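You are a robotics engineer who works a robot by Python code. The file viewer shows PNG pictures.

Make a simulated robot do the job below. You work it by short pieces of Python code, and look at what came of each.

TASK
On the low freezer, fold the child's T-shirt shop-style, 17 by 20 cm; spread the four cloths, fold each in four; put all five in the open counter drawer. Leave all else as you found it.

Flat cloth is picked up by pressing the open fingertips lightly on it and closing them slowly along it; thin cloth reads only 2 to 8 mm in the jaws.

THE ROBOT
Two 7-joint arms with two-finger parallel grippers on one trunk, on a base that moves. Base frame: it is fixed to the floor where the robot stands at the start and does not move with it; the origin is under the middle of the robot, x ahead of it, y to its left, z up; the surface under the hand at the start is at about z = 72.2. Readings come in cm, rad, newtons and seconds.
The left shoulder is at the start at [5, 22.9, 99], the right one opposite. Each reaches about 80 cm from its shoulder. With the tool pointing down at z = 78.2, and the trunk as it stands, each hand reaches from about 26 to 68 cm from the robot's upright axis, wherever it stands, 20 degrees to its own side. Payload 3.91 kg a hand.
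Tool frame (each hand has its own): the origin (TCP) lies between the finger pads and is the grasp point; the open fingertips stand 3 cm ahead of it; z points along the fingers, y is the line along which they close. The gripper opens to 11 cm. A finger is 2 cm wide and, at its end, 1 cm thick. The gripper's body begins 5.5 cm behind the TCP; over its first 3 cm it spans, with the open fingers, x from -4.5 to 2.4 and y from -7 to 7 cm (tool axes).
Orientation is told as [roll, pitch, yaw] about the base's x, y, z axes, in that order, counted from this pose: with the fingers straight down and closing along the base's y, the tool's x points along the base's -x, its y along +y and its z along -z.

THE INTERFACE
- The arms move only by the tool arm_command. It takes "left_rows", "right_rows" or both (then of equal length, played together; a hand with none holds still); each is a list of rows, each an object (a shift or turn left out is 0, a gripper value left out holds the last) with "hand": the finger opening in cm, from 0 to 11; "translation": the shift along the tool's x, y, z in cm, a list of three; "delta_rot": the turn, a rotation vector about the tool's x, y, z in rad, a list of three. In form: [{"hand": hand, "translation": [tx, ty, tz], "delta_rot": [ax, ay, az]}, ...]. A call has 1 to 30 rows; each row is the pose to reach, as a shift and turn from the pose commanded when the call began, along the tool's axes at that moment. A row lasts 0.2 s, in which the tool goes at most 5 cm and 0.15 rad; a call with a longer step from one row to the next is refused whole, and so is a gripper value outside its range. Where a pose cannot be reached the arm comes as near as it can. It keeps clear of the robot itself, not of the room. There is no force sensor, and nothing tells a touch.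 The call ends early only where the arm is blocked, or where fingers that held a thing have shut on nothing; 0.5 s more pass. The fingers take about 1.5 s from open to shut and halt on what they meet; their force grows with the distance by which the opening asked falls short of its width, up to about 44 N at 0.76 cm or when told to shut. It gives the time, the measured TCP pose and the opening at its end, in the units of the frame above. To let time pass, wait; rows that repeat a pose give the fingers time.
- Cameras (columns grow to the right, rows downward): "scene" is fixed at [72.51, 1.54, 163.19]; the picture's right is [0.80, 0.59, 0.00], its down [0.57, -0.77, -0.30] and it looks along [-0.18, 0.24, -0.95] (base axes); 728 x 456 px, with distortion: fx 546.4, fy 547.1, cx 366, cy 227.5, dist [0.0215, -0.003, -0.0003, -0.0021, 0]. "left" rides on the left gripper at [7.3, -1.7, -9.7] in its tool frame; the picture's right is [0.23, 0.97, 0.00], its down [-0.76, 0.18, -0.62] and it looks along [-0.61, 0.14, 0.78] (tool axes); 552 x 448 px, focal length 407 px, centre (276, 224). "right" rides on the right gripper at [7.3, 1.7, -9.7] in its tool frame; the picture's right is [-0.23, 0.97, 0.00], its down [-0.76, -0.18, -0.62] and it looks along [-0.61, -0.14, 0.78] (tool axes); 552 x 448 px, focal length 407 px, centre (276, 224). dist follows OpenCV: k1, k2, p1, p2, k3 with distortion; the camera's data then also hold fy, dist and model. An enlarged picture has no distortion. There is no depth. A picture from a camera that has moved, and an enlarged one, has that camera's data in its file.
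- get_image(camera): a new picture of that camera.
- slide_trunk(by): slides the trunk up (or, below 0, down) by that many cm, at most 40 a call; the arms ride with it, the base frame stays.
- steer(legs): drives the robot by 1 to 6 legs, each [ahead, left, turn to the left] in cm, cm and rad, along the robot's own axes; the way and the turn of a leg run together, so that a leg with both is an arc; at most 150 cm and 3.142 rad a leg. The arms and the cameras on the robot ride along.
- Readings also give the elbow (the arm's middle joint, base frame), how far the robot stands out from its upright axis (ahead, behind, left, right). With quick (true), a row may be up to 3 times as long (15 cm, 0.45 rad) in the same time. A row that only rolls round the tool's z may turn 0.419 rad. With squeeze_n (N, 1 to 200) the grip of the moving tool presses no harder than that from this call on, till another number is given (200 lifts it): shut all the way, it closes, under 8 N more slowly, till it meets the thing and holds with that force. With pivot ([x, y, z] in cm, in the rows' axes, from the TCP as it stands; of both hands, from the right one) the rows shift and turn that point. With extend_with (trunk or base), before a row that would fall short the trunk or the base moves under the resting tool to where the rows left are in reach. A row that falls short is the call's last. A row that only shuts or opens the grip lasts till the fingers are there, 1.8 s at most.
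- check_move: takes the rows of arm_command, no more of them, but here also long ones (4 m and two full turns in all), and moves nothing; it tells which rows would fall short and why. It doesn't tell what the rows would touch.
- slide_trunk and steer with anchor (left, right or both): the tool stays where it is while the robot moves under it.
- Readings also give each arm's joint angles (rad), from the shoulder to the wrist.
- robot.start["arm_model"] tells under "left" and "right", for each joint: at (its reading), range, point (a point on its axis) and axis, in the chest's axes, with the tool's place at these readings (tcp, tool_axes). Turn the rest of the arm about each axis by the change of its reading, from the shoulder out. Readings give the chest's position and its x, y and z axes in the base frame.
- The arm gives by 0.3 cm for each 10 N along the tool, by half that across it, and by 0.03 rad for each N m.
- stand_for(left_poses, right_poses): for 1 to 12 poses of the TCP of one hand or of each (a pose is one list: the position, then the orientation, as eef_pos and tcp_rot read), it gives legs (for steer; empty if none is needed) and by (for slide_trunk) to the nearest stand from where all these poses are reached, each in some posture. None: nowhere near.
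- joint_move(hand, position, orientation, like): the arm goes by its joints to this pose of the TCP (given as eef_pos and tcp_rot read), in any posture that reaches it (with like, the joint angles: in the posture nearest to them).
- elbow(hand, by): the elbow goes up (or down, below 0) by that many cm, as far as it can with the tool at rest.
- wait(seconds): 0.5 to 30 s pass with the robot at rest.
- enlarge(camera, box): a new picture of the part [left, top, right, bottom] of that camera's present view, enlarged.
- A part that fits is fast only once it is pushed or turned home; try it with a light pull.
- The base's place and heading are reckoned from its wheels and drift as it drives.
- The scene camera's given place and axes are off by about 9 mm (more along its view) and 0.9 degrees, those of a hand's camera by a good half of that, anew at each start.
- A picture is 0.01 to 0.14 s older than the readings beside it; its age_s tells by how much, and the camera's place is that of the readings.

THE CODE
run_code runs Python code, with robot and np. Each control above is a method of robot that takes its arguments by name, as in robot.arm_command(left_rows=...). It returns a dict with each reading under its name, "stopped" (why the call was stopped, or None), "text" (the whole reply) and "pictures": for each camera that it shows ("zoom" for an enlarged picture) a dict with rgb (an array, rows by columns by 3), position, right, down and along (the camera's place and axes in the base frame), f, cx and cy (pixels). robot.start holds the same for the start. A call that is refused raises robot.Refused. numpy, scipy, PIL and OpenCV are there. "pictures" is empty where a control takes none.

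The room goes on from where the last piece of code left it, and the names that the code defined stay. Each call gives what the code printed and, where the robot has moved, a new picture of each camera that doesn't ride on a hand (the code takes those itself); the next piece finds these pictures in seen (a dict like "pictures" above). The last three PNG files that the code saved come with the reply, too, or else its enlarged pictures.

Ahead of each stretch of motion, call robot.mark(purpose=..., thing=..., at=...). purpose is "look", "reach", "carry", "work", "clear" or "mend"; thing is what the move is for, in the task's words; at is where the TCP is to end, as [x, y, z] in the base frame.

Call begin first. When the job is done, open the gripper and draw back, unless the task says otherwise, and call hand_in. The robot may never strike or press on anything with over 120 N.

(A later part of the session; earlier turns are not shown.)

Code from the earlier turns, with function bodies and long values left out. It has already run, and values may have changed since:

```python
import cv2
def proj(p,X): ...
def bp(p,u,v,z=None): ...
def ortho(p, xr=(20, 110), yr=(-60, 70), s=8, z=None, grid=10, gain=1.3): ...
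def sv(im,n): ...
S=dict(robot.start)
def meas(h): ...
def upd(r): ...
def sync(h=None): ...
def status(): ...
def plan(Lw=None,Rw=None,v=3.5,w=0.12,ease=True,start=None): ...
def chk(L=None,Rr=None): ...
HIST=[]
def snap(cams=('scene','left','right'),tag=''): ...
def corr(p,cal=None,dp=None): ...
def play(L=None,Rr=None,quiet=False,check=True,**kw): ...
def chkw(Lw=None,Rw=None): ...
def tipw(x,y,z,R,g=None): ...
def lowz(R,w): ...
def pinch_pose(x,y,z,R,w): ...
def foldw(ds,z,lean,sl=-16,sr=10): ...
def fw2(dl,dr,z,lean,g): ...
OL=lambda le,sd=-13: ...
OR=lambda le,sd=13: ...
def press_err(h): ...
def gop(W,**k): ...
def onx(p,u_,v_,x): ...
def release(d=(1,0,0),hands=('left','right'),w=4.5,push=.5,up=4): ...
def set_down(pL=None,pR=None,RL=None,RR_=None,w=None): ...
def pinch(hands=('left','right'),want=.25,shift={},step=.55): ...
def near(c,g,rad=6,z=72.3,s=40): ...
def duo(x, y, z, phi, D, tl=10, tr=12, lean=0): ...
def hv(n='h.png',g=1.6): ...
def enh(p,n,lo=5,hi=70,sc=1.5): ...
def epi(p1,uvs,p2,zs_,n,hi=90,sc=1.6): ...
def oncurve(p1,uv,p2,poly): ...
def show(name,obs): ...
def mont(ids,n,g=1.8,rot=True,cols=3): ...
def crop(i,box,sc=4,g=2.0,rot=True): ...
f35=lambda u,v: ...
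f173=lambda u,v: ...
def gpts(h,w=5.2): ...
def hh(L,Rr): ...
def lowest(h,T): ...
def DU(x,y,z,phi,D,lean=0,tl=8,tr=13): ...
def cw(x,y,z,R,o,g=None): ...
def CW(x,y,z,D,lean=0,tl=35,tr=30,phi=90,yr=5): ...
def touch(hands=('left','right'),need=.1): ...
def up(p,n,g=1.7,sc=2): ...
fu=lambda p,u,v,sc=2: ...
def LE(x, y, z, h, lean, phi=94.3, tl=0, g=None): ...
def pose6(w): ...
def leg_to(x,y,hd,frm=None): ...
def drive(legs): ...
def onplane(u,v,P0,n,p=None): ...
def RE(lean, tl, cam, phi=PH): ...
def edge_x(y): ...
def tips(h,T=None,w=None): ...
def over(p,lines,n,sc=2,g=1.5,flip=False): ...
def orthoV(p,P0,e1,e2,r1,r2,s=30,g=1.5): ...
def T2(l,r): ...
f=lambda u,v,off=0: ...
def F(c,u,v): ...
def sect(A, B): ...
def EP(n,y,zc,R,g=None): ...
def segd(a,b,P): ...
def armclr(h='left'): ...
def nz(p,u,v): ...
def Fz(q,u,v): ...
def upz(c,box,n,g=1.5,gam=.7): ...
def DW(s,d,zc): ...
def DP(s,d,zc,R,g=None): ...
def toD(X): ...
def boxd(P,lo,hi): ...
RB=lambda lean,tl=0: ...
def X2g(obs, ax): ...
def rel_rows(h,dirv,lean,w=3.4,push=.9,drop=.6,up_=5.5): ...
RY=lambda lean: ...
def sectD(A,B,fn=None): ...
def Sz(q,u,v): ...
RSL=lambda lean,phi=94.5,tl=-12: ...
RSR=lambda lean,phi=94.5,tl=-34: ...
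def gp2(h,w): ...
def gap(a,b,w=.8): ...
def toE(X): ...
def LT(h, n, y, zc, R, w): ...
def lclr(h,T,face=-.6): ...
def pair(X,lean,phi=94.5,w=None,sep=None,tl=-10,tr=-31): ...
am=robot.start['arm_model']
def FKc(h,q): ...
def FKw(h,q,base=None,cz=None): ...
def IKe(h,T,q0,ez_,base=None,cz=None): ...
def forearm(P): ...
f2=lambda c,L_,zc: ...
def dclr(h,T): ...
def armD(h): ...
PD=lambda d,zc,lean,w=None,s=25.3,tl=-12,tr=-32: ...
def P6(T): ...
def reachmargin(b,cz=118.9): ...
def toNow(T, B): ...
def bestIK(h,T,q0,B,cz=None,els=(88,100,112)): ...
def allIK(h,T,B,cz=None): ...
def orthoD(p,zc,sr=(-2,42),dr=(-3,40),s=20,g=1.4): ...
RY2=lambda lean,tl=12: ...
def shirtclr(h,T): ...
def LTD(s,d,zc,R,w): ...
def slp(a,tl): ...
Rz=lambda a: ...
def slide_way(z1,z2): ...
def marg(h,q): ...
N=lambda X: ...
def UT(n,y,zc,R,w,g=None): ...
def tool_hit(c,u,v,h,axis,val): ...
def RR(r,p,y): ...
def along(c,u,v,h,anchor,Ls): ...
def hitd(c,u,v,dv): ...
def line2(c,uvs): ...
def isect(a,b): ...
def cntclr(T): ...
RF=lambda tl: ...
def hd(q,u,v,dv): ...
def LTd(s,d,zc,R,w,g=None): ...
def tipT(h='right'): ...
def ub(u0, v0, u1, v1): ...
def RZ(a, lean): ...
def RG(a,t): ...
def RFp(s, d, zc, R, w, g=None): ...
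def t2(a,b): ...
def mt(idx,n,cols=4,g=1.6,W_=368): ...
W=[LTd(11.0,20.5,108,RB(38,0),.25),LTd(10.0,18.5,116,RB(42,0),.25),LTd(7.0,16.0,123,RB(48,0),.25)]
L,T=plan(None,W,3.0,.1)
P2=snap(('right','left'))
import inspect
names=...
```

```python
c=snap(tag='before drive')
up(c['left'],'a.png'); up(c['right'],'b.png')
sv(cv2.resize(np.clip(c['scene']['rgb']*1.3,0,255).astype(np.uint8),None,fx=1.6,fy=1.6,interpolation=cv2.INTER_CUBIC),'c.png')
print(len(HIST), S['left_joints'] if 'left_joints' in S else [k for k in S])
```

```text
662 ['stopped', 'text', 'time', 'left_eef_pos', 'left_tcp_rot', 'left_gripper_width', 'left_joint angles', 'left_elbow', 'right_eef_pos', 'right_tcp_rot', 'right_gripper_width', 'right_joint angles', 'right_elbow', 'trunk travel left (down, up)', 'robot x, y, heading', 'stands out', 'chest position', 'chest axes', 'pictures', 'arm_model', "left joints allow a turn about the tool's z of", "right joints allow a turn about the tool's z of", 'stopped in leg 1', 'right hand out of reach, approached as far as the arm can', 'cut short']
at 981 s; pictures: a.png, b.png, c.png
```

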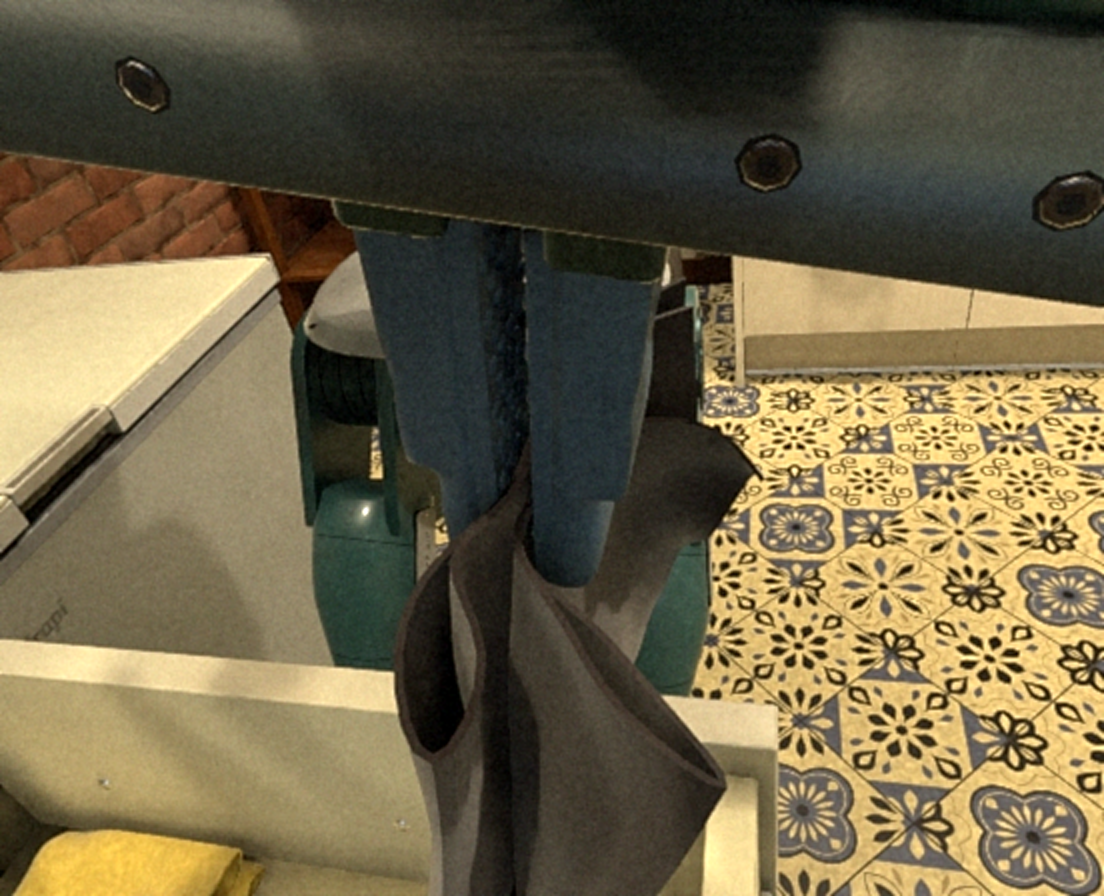

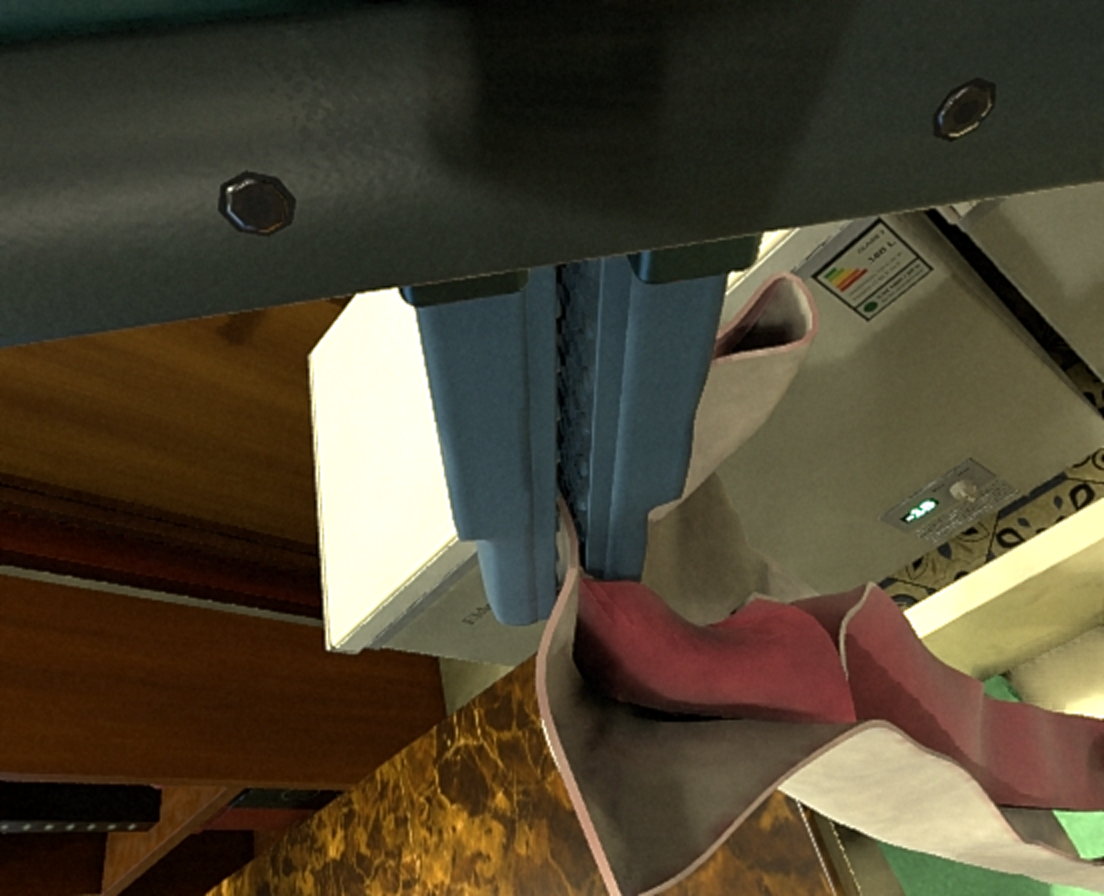

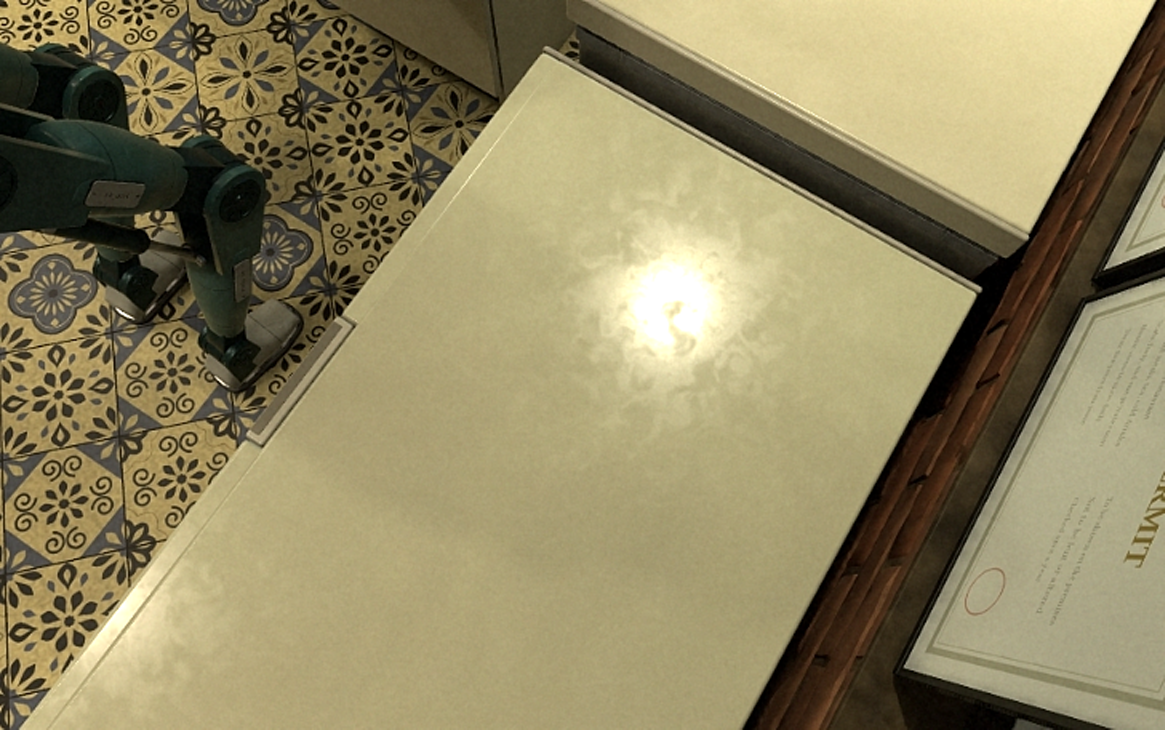

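```python
for i in range(640,662): print(i,HIST[i]['cam'],HIST[i]['tag'],np.round(HIST[i]['tcp'][0],1) if 'tcp' in HIST[i] else '')
mt(list(range(644,660)),'a.png',cols=4)
print([ (i,h['tag']) for i,h in enumerate(HIST) if h['cam']=='scene'])
```

```text
640 right  [-21.7  58.8  86.8]
641 right  [-19.9  56.7  85.3]
642 right  [-21.5  57.3  82. ]
643 right  [-21.1  56.2  81.5]
644 right  [-24.   57.5  86.2]
645 right  [-26.6  56.6  83.6]
646 right  [-27.   55.5  82. ]
647 right  [-26.7  54.6  84.5]
648 right  [-23.   57.6  89.9]
649 right  [-22.6  54.4  88.2]
650 right  [-23.1  56.8  83.5]
651 right  [-22.8  57.7  82.6]
652 right  [-23.3  59.4  87.5]
653 right  [-22.5  63.   97.8]
654 right  [-22.1  60.9 103.3]
655 left  [-45.7  46.1 109.8]
656 scene  
657 right  [-17.8  55.8 125.1]
658 left  [-45.7  46.1 109.8]
659 scene before drive 
660 left before drive [-45.7  46.1 109.8]
661 right before drive [-17.8  55.8 125.1]
[(0, 'start'), (3, ''), (6, ''), (9, ''), (16, ''), (19, ''), (22, ''), (25, ''), (28, ''), (31, ''), (34, ''), (37, ''), (40, ''), (43, ''), (48, ''), (51, ''), (54, ''), (57, ''), (60, ''), (63, ''), (66, ''), (71, ''), (74, ''), (77, ''), (82, ''), (85, ''), (88, ''), (91, ''), (94, ''), (97, ''), (100, ''), (103, ''), (106, ''), (109, ''), (112, ''), (115, ''), (118, ''), (121, ''), (124, ''), (127, ''), (130, ''), (133, ''), (136, ''), (139, ''), (142, ''), (145, ''), (148, ''), (151, ''), (154, ''), (157, ''), (160, ''), (163, ''), (166, ''), (169, ''), (172, ''), (175, ''), (178, ''), (181, ''), (184, ''), (187, ''), (190, ''), (193, ''), (196, ''), (199, ''), (202, ''), (205, ''), (208, ''), (211, ''), (214, ''), (217, ''), (220, ''), (223, ''), (226, ''), (229, ''), (232, ''), (235, ''), (238, ''), (241, ''), (244, ''), (247, ''), (250, ''), (253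, ''), (256, ''), (259, ''), (262, ''), (265, ''), (268, ''), (271, ''), (274, ''), (277, ''), (280, ''), (283, ''), (286, ''), (289, ''), (292, ''), (295, ''), (298, ''), (301, ''), (304, ''), (307, ''), (310, ''), (313, ''), (316, ''), (319, ''), (322, ''), (325, ''), (328, ''), (331, ''), (334, ''), (337, ''), (340, ''), (343, ''), (346, ''), (349, ''), (352, ''), (355, ''), (358, ''), (361, ''), (364, ''), (367, ''), (370, ''), (373, ''), (376, ''), (379, ''), (382, ''), (385, ''), (388, ''), (391, ''), (394, ''), (397, ''), (400, ''), (403, ''), (406, ''), (409, ''), (412, ''), (415, ''), (418, ''), (421, ''), (424, ''), (427, ''), (430, ''), (433, ''), (436, ''), (439, ''), (442, ''), (445, ''), (448, ''), (451, ''), (454, ''), (457, ''), (460, ''), (463, ''), (466, ''), (469, ''), (472, ''), (475, ''), (478, ''), (481, ''), (484, ''), (487, ''), (490, ''), (493, ''), (496, ''), (499, ''), (502, ''), (505, ''), (508, ''), (511, ''), (514, ''), (517, ''), (520, ''), (523, ''), (526, ''), (529, ''), (532, ''), (535, ''), (538, ''), (541, ''), (544, ''), (547, ''), (554, ''), (557, ''), (564, ''), (573, ''), (576, ''), (612, ''), (656, ''), (659, 'before drive')]
at 981 s; pictures: a.png
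```

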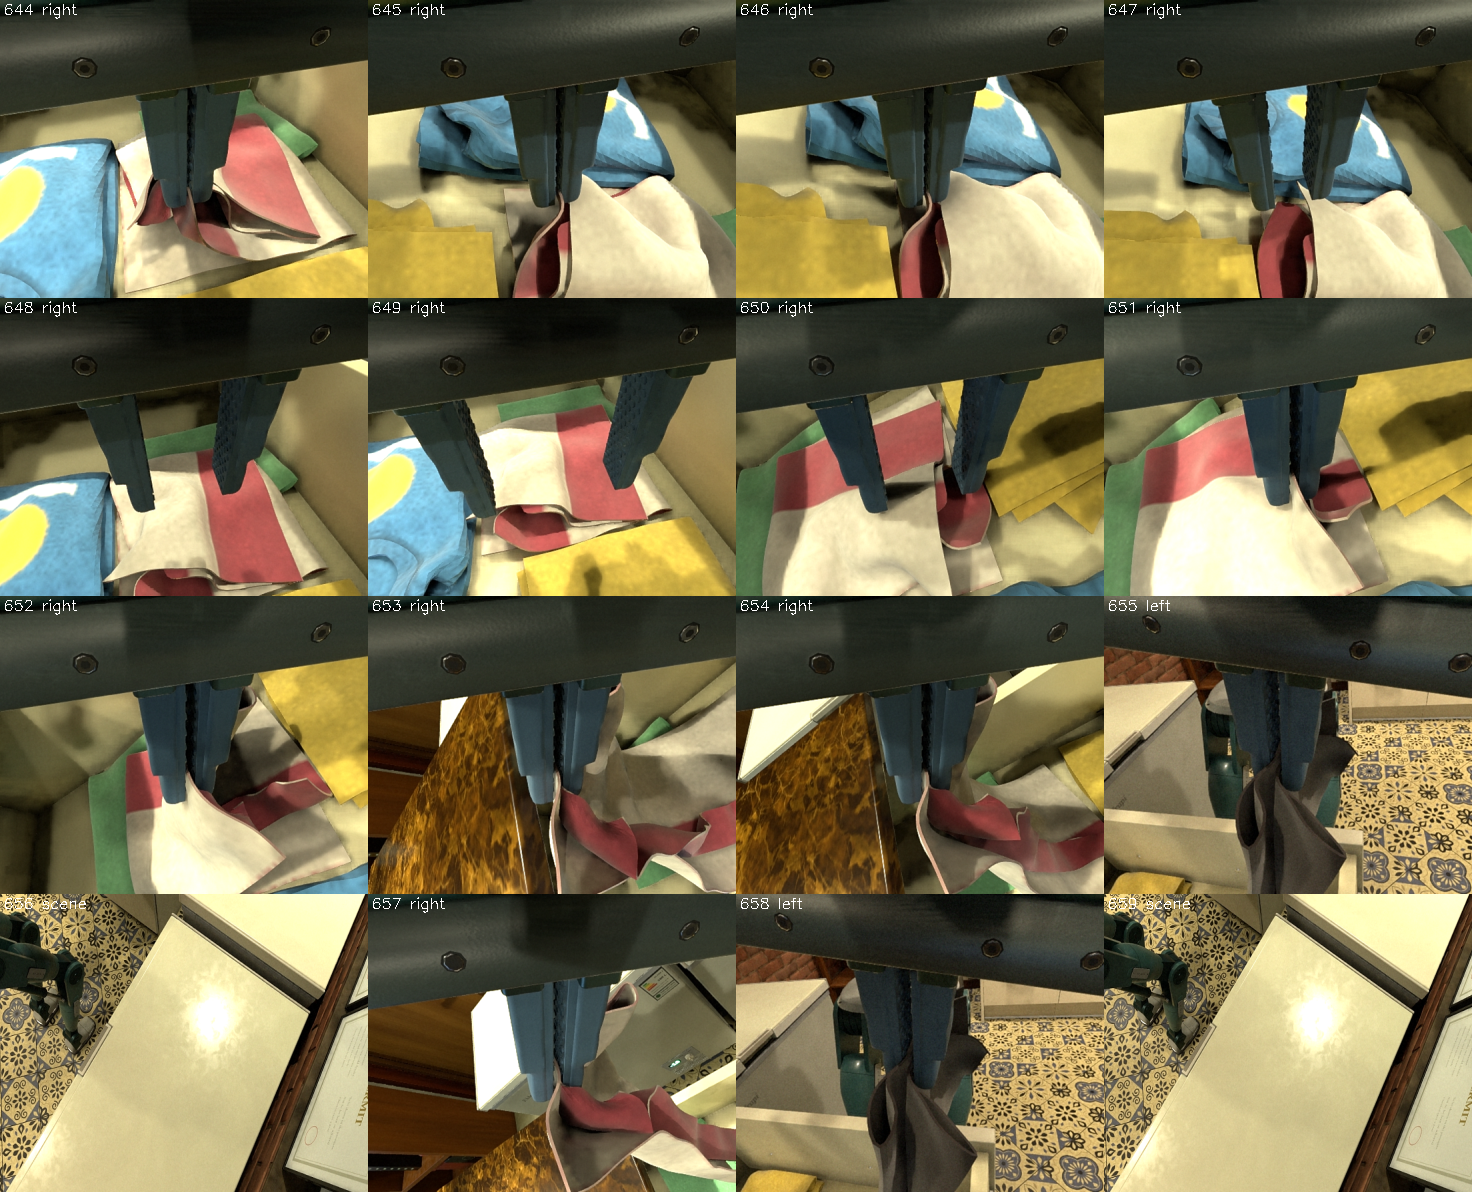

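```python
sc=[i for i,h in enumerate(HIST) if h['cam']=='scene' and 330<=i<=576]
ims=[]
for i in sc[::3]:
    im=ortho(corr(HIST[i]),(20,85),(-35,45),3.2,grid=0).copy(); cv2.putText(im,'%d'%i,(3,14),0,.5,(255,0,0),1); ims.append(im)
while len(ims)%6: ims.append(ims[0]*0)
sv(np.vstack([np.hstack(ims[i:i+6]) for i in range(0,len(ims),6)]),'a.png')
print(sorted(set(tuple(HIST[i]['base']) for i in sc if 'base' in HIST[i])))
```

```text
[(-31.3, 4.46, 1.726), (-31.28, 4.46, 1.725), (-21.39, 6.05, 1.658), (-20.56, 5.91, 1.648), (-20.56, 5.92, 1.648), (-11.79, -30.91, 0.199), (-11.79, -30.9, 0.199), (-11.75, -30.87, 0.199), (-10.52, -16.79, 0.149), (-10.51, -16.79, 0.149), (-10.51, -16.77, 0.149), (-9.81, 3.72, 0.351), (-9.77, 3.71, 0.35), (0.22, -20.43, -0.19), (0.22, -20.41, -0.19), (4.16, -3.47, 0.001), (4.17, -3.47, 0.001)]
at 981 s; pictures: a.png
```

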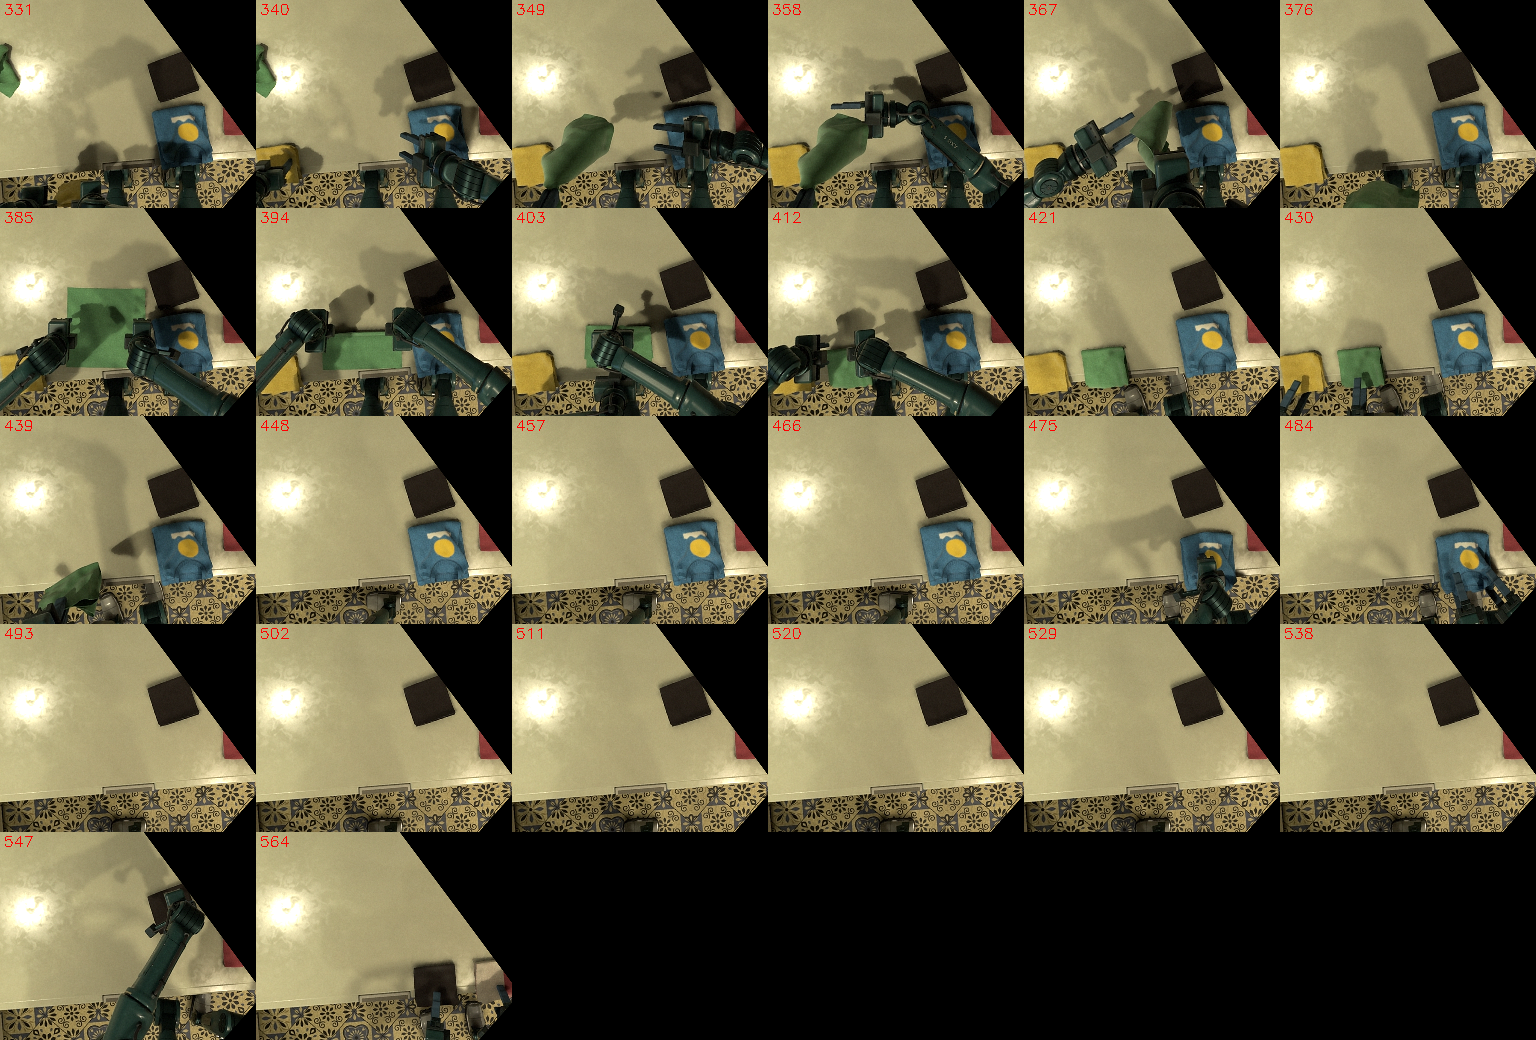

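```python
import linecache
print(duo.__code__.co_filename, RE.__code__.co_filename, RG.__code__.co_filename, LT.__code__.co_filename, RSL.__code__.co_filename, rel_rows.__code__.co_filename)
```

```text
code82 code226 code438 code277 code272 code257
at 981 s; pictures: none, as the robot has not moved
```

```python
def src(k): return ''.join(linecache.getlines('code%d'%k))
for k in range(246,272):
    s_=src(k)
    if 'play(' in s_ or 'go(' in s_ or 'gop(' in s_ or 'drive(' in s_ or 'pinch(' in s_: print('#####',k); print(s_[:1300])
```

```text
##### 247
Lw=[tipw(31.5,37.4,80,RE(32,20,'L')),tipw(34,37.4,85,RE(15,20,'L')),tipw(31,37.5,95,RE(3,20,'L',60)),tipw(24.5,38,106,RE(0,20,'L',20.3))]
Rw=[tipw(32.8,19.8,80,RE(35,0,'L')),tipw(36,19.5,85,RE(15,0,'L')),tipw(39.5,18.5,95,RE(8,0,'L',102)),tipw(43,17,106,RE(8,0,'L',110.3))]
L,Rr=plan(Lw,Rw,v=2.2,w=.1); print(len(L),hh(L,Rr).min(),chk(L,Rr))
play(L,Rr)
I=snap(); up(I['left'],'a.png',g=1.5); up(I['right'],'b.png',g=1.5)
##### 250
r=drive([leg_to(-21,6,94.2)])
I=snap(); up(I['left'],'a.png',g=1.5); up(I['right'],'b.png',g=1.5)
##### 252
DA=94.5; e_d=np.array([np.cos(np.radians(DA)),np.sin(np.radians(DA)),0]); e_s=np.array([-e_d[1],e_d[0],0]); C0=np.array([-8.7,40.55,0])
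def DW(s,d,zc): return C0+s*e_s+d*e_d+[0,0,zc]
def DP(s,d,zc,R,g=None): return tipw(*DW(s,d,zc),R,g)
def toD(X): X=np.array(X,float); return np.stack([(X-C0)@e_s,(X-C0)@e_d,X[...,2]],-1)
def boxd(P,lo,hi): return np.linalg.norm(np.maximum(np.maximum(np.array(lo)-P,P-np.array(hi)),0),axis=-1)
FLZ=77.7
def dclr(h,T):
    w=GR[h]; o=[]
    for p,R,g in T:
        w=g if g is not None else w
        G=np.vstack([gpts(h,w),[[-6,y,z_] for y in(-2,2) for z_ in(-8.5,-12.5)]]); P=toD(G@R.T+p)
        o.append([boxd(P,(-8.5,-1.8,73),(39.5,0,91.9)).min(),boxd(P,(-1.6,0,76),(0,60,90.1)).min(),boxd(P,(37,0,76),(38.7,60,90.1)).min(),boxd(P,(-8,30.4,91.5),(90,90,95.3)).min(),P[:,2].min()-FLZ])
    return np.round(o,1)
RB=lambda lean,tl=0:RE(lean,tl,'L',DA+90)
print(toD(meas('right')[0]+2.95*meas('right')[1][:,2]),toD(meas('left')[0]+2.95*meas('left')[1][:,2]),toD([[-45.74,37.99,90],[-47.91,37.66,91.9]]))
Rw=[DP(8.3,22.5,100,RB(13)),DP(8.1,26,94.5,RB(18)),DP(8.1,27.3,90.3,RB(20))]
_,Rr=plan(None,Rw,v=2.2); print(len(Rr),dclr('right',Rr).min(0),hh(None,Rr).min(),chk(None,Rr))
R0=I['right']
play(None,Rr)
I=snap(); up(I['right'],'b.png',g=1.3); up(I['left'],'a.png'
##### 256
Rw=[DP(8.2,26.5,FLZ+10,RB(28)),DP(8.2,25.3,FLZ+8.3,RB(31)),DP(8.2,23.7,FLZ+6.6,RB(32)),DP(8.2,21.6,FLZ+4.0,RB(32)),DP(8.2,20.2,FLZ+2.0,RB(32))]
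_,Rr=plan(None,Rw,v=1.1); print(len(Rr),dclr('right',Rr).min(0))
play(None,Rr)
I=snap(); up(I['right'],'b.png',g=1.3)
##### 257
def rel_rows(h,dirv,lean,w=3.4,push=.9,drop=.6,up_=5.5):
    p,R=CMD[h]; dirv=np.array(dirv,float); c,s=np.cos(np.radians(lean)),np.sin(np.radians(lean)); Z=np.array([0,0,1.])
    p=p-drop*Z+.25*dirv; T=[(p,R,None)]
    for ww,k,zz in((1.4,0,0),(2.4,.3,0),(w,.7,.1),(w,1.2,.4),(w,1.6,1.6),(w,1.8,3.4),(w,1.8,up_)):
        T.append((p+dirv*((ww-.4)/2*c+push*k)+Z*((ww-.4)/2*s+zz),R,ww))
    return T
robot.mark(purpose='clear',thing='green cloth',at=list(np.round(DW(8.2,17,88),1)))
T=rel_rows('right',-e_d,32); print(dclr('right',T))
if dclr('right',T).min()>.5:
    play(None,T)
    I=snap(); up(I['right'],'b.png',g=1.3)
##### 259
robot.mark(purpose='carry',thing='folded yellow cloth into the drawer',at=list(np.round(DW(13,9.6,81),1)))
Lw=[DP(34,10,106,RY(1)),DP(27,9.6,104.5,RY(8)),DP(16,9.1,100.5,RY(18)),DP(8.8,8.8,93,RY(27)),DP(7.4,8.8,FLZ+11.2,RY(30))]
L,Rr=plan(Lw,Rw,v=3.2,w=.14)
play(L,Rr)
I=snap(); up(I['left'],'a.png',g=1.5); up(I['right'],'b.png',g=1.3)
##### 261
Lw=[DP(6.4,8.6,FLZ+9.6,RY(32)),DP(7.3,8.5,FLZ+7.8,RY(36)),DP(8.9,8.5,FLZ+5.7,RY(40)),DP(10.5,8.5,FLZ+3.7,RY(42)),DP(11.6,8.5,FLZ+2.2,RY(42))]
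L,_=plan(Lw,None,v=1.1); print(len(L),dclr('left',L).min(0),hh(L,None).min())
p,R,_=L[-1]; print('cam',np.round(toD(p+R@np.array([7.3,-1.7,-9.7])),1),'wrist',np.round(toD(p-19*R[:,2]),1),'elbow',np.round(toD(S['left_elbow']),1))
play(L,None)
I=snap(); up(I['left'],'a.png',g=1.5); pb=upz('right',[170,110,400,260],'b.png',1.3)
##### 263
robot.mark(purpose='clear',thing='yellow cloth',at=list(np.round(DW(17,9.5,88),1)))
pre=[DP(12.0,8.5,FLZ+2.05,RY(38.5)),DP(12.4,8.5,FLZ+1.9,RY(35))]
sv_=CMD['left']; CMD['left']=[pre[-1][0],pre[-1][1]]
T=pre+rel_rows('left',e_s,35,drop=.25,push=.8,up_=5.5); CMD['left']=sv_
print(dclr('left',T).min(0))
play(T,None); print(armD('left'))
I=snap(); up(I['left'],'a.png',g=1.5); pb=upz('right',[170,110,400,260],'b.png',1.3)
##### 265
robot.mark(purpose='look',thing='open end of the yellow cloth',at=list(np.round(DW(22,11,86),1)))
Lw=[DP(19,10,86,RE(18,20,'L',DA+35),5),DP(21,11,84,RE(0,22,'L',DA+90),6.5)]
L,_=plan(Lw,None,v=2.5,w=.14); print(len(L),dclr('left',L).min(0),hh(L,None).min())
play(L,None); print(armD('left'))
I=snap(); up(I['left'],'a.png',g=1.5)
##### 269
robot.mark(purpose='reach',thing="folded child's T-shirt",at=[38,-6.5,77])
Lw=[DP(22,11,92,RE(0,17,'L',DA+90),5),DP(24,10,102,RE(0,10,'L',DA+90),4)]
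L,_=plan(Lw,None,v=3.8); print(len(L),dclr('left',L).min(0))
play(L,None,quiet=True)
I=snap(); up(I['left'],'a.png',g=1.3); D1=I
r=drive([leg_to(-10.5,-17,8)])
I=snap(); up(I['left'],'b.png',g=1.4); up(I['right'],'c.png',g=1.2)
at 981 s; pictures: none, as the robot has not moved
```

```python
print(S['stands out'],S['left_joint angles'],S['right_joint angles'])
print(S["left joints allow a turn about the tool's z of"],S["right joints allow a turn about the tool's z of"])
print(np.array(am['right']['range']))
BA=(2.5,-5,0.03); DZ=17.5
def nw(T): 
    q=toNow(T,BA); return (q[0]+[0,0,DZ],q[1],q[2])
Lf=[EP(-3,22,88,RE(0,8,'L')),EP(-2,22,81,RE(-12,6,'L')),EP(4,22,79,RE(-30,4,'L')),EP(8.8,22,77.5,RE(-42,3,'L')),EP(8.8,22,73.4,RE(-42,3,'L'))]
print(chkw([nw(t) for t in Lf],None))
print([np.round(nw(t)[0],1) for t in Lf])
for nm,Rs in (('y-',[tipw(48,8,100,RE(0,0,'L',45)),tipw(48,8,98,RE(-15,0,'L',4)),tipw(48,-19,74,RE(-35,0,'L',4))]),
              ('y+',[tipw(48,-19,100,RE(0,0,'L',140)),tipw(48,-19,98,RE(-15,0,'L',184)),tipw(48,8,74,RE(-30,0,'L',184))]),
              ('x-',[tipw(56,-8,100,RE(15,0,'L',150)),tipw(60,-8,100,RE(0,0,'L',210)),tipw(63,-6,98,RE(20,0,'R',94)),tipw(38,-6,74,RE(35,0,'R',94))])):
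    print(nm,chkw(None,[nw(t) for t in Rs]))
print(leg_to(BA[0],BA[1],np.degrees(BA[2])))
```

```text
[54.0, 30.0, 53.0, 43.0] [1.99, 0.894, -1.819, 1.756, 2.133, -1.587, -2.314] [2.299, 0.515, -1.751, 1.892, -1.737, 1.372, -0.18]
[0.698, -5.585] [3.491, -2.793]
[[-1.15192  2.96706]
 [-0.40143  2.56563]
 [-2.56563  2.56563]
 [ 0.03491  2.51327]
 [-2.86234  2.86234]
 [-2.00713  2.00713]
 [-3.00197  3.00197]]
every row is in reach
[array([-50.2,  30.4, 108.4]), array([-50.2,  32. , 101.4]), array([-50.6,  38.8,  99. ]), array([-50.9,  44.1,  97.2]), array([-50.9,  44.1,  93.1])]
y- every row is in reach
y+ right hand would fall short: row 3 (row 3: the arm would meet the other arm; short by 10.7 cm and 0.087 rad; no clear posture reaches the last pose from here; it does with the base 7.1 cm ahead and 7.1 to the left; it does with the tool turned by [-0.07, 0.524, 0.0] rad about the base axes; with extend_with the robot looks for a place from which the rows are in reach)
x- every row is in reach
[8.513730099399384, -28.176749740748285, -1.628]
at 981 s; pictures: scene
```

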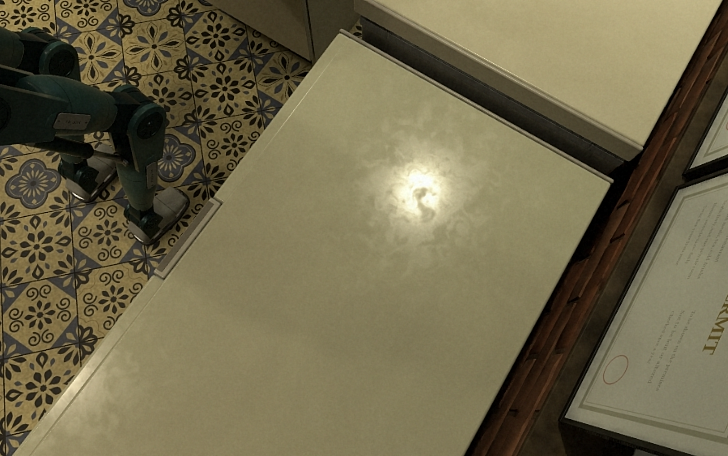

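```python
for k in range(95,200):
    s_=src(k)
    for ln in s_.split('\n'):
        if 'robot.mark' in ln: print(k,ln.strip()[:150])
sc=[i for i,h in enumerate(HIST) if h['cam']=='scene' and 100<=i<=330]
ims=[]
for i in sc[::2]:
    im=ortho(corr(HIST[i]),(20,85),(-35,45),2.6,grid=0).copy(); cv2.putText(im,'%d'%i,(3,14),0,.5,(255,0,0),1); ims.append(im)
while len(ims)%7: ims.append(ims[0]*0)
sv(np.vstack([np.hstack(ims[i:i+7]) for i in range(0,len(ims),7)]),'a.png')
```

```text
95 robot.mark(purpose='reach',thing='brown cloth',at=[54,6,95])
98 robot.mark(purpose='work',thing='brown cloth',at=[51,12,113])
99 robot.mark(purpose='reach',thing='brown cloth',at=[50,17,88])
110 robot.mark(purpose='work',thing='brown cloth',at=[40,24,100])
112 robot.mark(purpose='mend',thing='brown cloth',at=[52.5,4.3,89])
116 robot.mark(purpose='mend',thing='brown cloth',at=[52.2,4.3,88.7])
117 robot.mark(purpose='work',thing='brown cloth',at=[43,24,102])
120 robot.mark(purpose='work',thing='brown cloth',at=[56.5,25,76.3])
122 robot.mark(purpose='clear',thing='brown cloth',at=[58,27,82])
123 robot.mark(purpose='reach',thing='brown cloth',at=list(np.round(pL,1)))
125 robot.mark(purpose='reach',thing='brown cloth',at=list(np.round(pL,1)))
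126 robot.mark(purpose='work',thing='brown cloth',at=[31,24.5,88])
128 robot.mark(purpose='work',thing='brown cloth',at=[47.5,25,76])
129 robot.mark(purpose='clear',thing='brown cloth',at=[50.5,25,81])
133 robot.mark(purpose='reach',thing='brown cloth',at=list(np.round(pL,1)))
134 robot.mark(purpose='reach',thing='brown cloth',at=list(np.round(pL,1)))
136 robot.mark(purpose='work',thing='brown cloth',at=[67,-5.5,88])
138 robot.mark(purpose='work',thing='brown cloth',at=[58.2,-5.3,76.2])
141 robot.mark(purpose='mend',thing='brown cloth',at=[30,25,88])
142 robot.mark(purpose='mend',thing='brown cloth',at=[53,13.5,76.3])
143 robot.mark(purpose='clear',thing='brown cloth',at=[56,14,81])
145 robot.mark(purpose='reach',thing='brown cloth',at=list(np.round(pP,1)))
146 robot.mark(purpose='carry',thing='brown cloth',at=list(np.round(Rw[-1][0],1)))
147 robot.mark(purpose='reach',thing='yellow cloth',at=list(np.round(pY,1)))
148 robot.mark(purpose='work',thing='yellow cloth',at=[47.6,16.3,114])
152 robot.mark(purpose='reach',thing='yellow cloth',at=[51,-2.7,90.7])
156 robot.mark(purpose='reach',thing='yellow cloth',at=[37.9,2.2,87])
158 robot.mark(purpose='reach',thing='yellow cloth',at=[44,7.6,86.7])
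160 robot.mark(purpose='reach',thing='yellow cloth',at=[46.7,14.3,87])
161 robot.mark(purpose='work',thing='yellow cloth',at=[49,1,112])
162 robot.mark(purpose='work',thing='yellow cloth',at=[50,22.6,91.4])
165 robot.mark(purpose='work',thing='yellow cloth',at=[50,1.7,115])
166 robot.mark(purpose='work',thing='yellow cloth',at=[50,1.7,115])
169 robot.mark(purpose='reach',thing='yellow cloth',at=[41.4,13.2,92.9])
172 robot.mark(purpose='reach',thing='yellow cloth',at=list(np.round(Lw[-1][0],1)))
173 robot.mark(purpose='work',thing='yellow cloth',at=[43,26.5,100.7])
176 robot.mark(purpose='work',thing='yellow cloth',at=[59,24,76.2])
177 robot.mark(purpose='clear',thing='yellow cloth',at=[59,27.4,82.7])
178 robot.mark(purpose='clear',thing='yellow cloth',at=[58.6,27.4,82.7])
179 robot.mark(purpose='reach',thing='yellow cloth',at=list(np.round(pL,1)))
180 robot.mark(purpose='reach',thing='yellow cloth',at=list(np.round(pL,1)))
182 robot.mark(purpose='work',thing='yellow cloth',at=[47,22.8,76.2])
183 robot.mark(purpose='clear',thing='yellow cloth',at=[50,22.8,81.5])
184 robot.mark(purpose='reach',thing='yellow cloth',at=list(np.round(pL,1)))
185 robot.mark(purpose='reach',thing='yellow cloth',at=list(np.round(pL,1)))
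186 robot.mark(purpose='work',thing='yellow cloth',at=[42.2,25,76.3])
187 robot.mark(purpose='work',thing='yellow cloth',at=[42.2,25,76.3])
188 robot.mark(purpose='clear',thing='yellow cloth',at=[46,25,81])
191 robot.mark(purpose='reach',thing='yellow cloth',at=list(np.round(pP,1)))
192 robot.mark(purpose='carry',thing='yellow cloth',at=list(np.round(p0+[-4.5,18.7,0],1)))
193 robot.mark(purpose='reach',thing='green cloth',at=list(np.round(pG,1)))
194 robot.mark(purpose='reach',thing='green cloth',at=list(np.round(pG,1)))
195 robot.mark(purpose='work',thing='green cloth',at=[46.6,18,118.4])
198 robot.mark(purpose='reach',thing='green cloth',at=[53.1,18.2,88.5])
at 981 s; pictures: a.png
```

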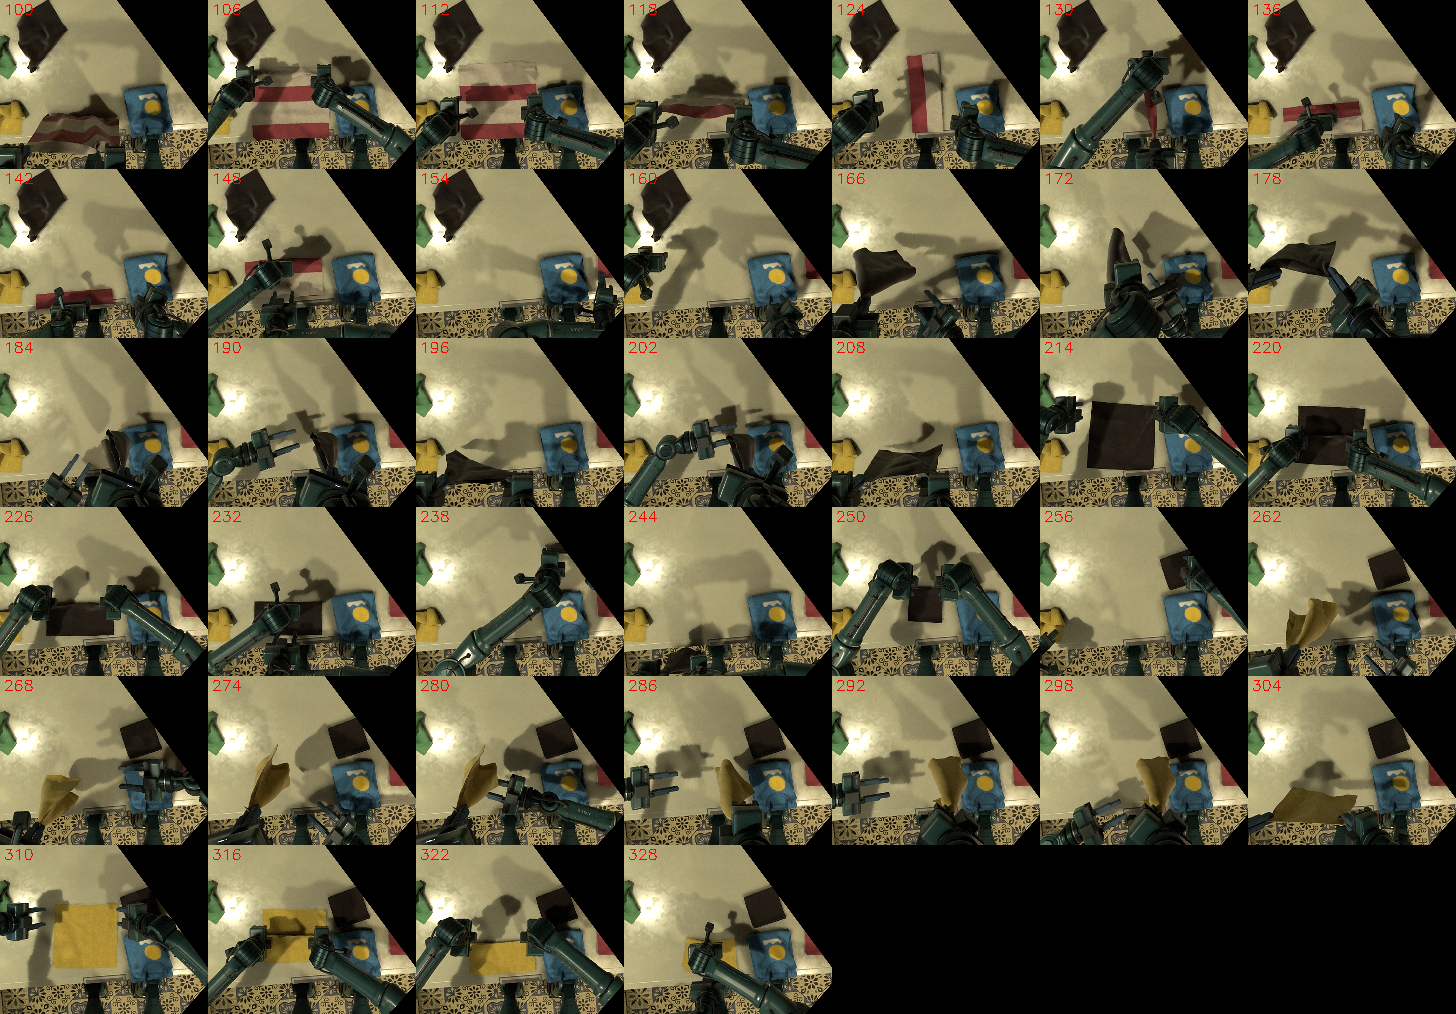

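```python
BA=(2.5,-2.5,0.03); DZ=17.5
robot.mark(purpose='mend',thing='striped and brown cloths (back to the freezer lid for refolding)',at=[40,24,76])
Tl=nw(EP(-3,24,90,RE(0,8,'L')))
L,_=plan([Tl],None,v=2.2,w=.115); print(len(L),np.round(Tl[0],1),dclr('left',L).min(0),hh(L,None).min())
play(L,None)
I=snap(('left',)); up(I['left'],'a.png',g=1.8)
r=drive([leg_to(BA[0],BA[1],np.degrees(BA[2]))])
I=snap(); up(I['left'],'b.png',g=1.8); up(I['right'],'c.png',g=1.4)
```

```text
16 [-49.7  30.2 110.4] [14.9 37.6 16.2 21.8 28.6] 17.1
  left pos [-49.6   30.11 110.41] rpy [-0.2 -8.   7.4] w 0.41 err [ 0.1  -0.13 -0.01] aerr 0.005 elb [-75.09, 11.59, 122.3]
  right pos [-17.79  55.83 125.08] rpy [48.  -0.2  5.7] w 0.31 err [0.   0.01 0.01] aerr 0.006 elb [12.91, 35.22, 136.8]
  t 985.4 chest [-21.13, 6.03, 118.48] base [-21.36, 6.04, 1.658]
None cut short: leg 1
  left pos [ 28.97  24.02 110.4 ] rpy [ -0.3  -8.  -86.3] w 0.41 err [0. 0. 0.] aerr 0.000 elb [12.31, 50.68, 122.29]
  right pos [ 52.31  -9.57 125.05] rpy [ 48.   -0.2 -88.4] w 0.31 err [0. 0. 0.] aerr 0.000 elb [29.5, -38.79, 136.79]
  t 991.0 chest [2.86, -2.67, 118.48] base [2.97, -2.68, 0.018]
at 992 s; pictures: scene, a.png, b.png, c.png
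```

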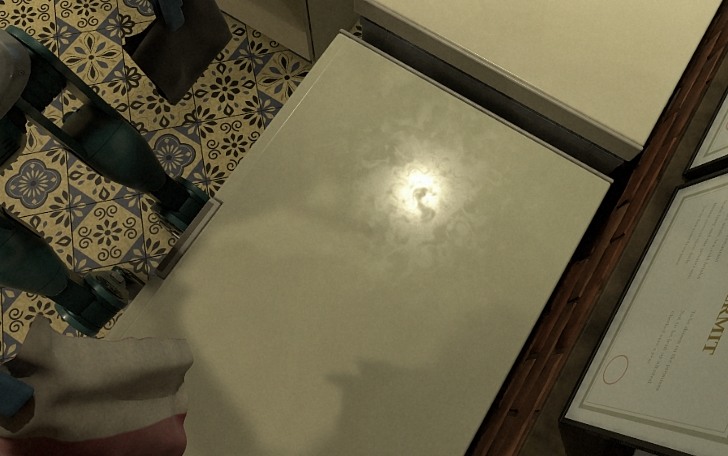

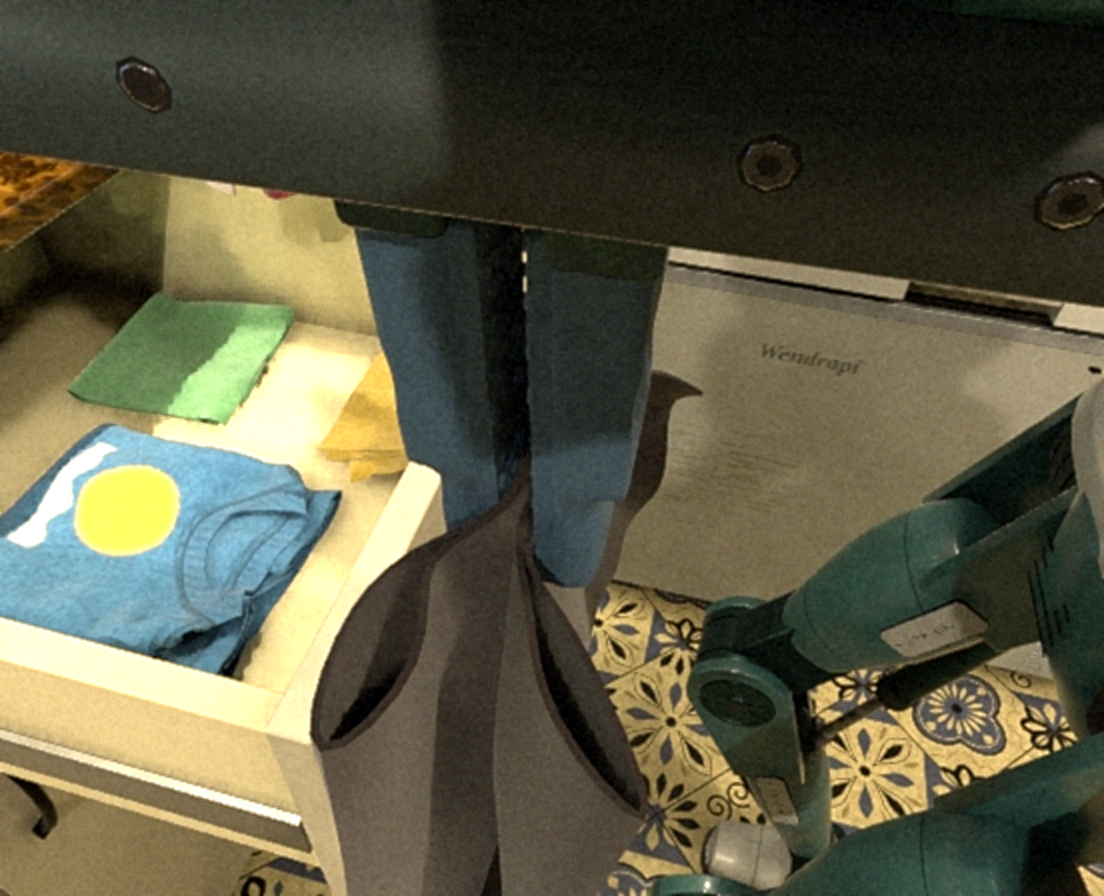

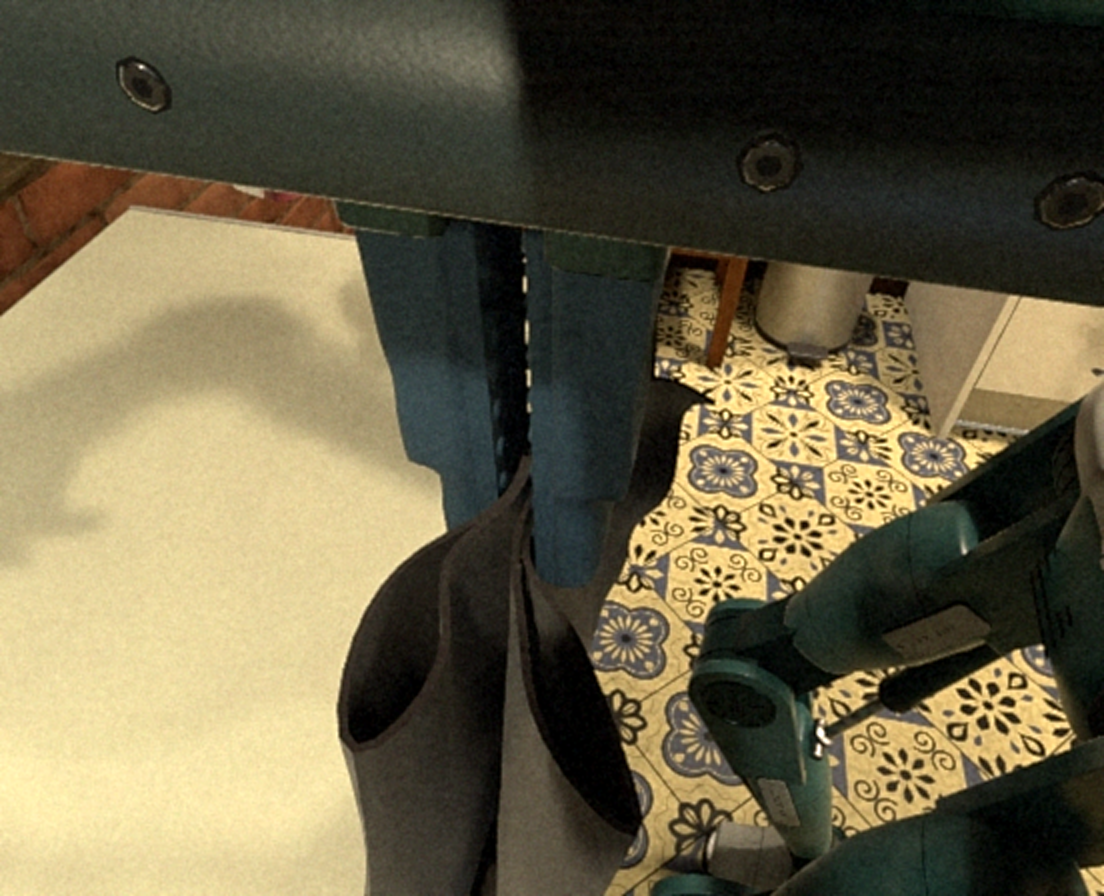

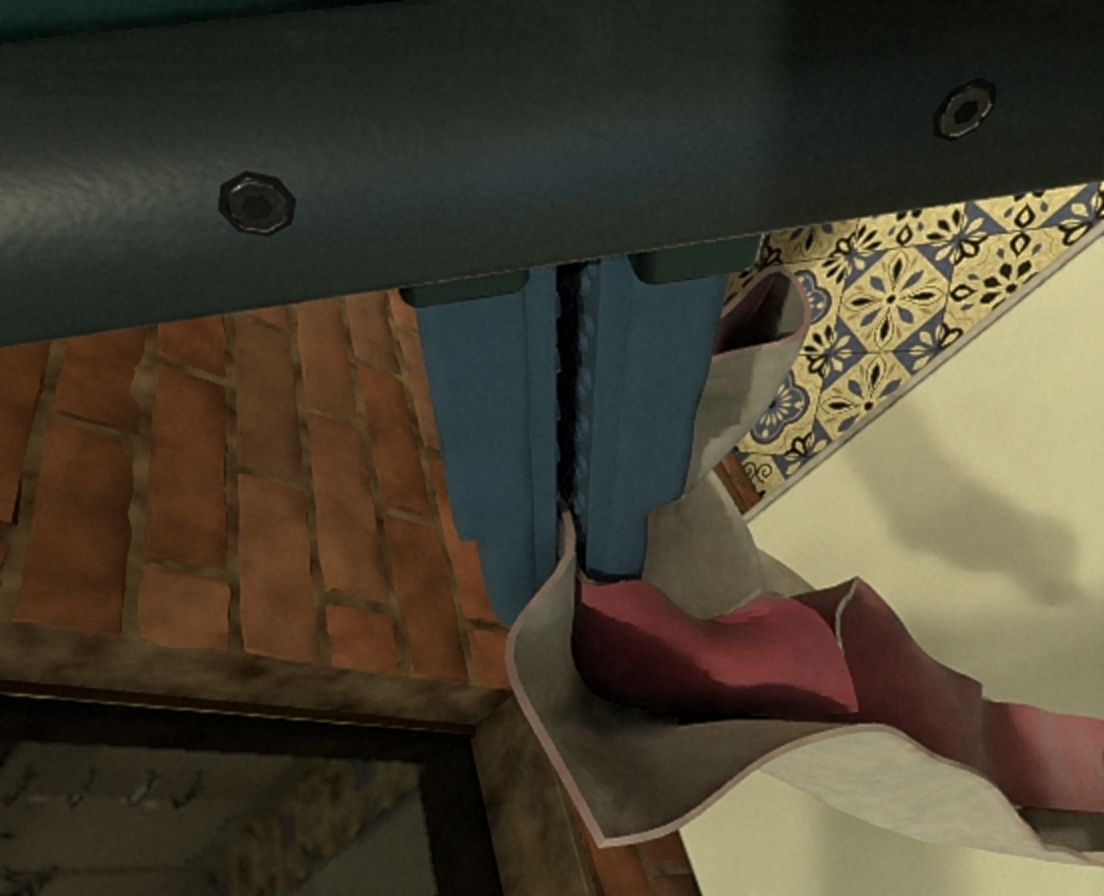

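```python
cr=corr(I['right']); cl=corr(I['left']); cs=corr(I['scene'])
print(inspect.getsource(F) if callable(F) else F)
for u,v in ((752,522),(900,396),(1095,232)):
    X=bp(*F(cr,u,v),71.6); print(np.round(X,1),round(X[0]-edge_x(X[1]),2))
print('left far corner',np.round(bp(*F(cl,130,208),72.1),1))
for h in('left','right'):
    p,R=meas(h); print(h,np.round(proj(cs,p+2.95*R[:,2]),1))
sv(cv2.resize(np.clip(I['scene']['rgb'][0:130,90:260]*2.5,0,255).astype(np.uint8),None,fx=6,fy=6,interpolation=cv2.INTER_CUBIC),'a.png')
r=robot.slide_trunk(by=-17.5); upd(r); sync(); print(r['stopped']); status()
I=snap(); up(I['left'],'b.png',g=1.8)
```

```text
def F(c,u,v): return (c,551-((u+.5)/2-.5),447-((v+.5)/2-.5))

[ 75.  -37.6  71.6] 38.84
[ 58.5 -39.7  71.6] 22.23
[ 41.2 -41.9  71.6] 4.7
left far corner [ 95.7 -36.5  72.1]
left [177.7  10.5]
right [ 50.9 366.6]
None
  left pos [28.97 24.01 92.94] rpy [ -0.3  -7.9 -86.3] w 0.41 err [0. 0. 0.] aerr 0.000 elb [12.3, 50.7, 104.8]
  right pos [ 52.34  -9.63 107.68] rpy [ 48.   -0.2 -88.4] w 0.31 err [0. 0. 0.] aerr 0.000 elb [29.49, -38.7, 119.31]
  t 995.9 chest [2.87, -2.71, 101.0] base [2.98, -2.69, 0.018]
at 996 s; pictures: scene, a.png, b.png
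```

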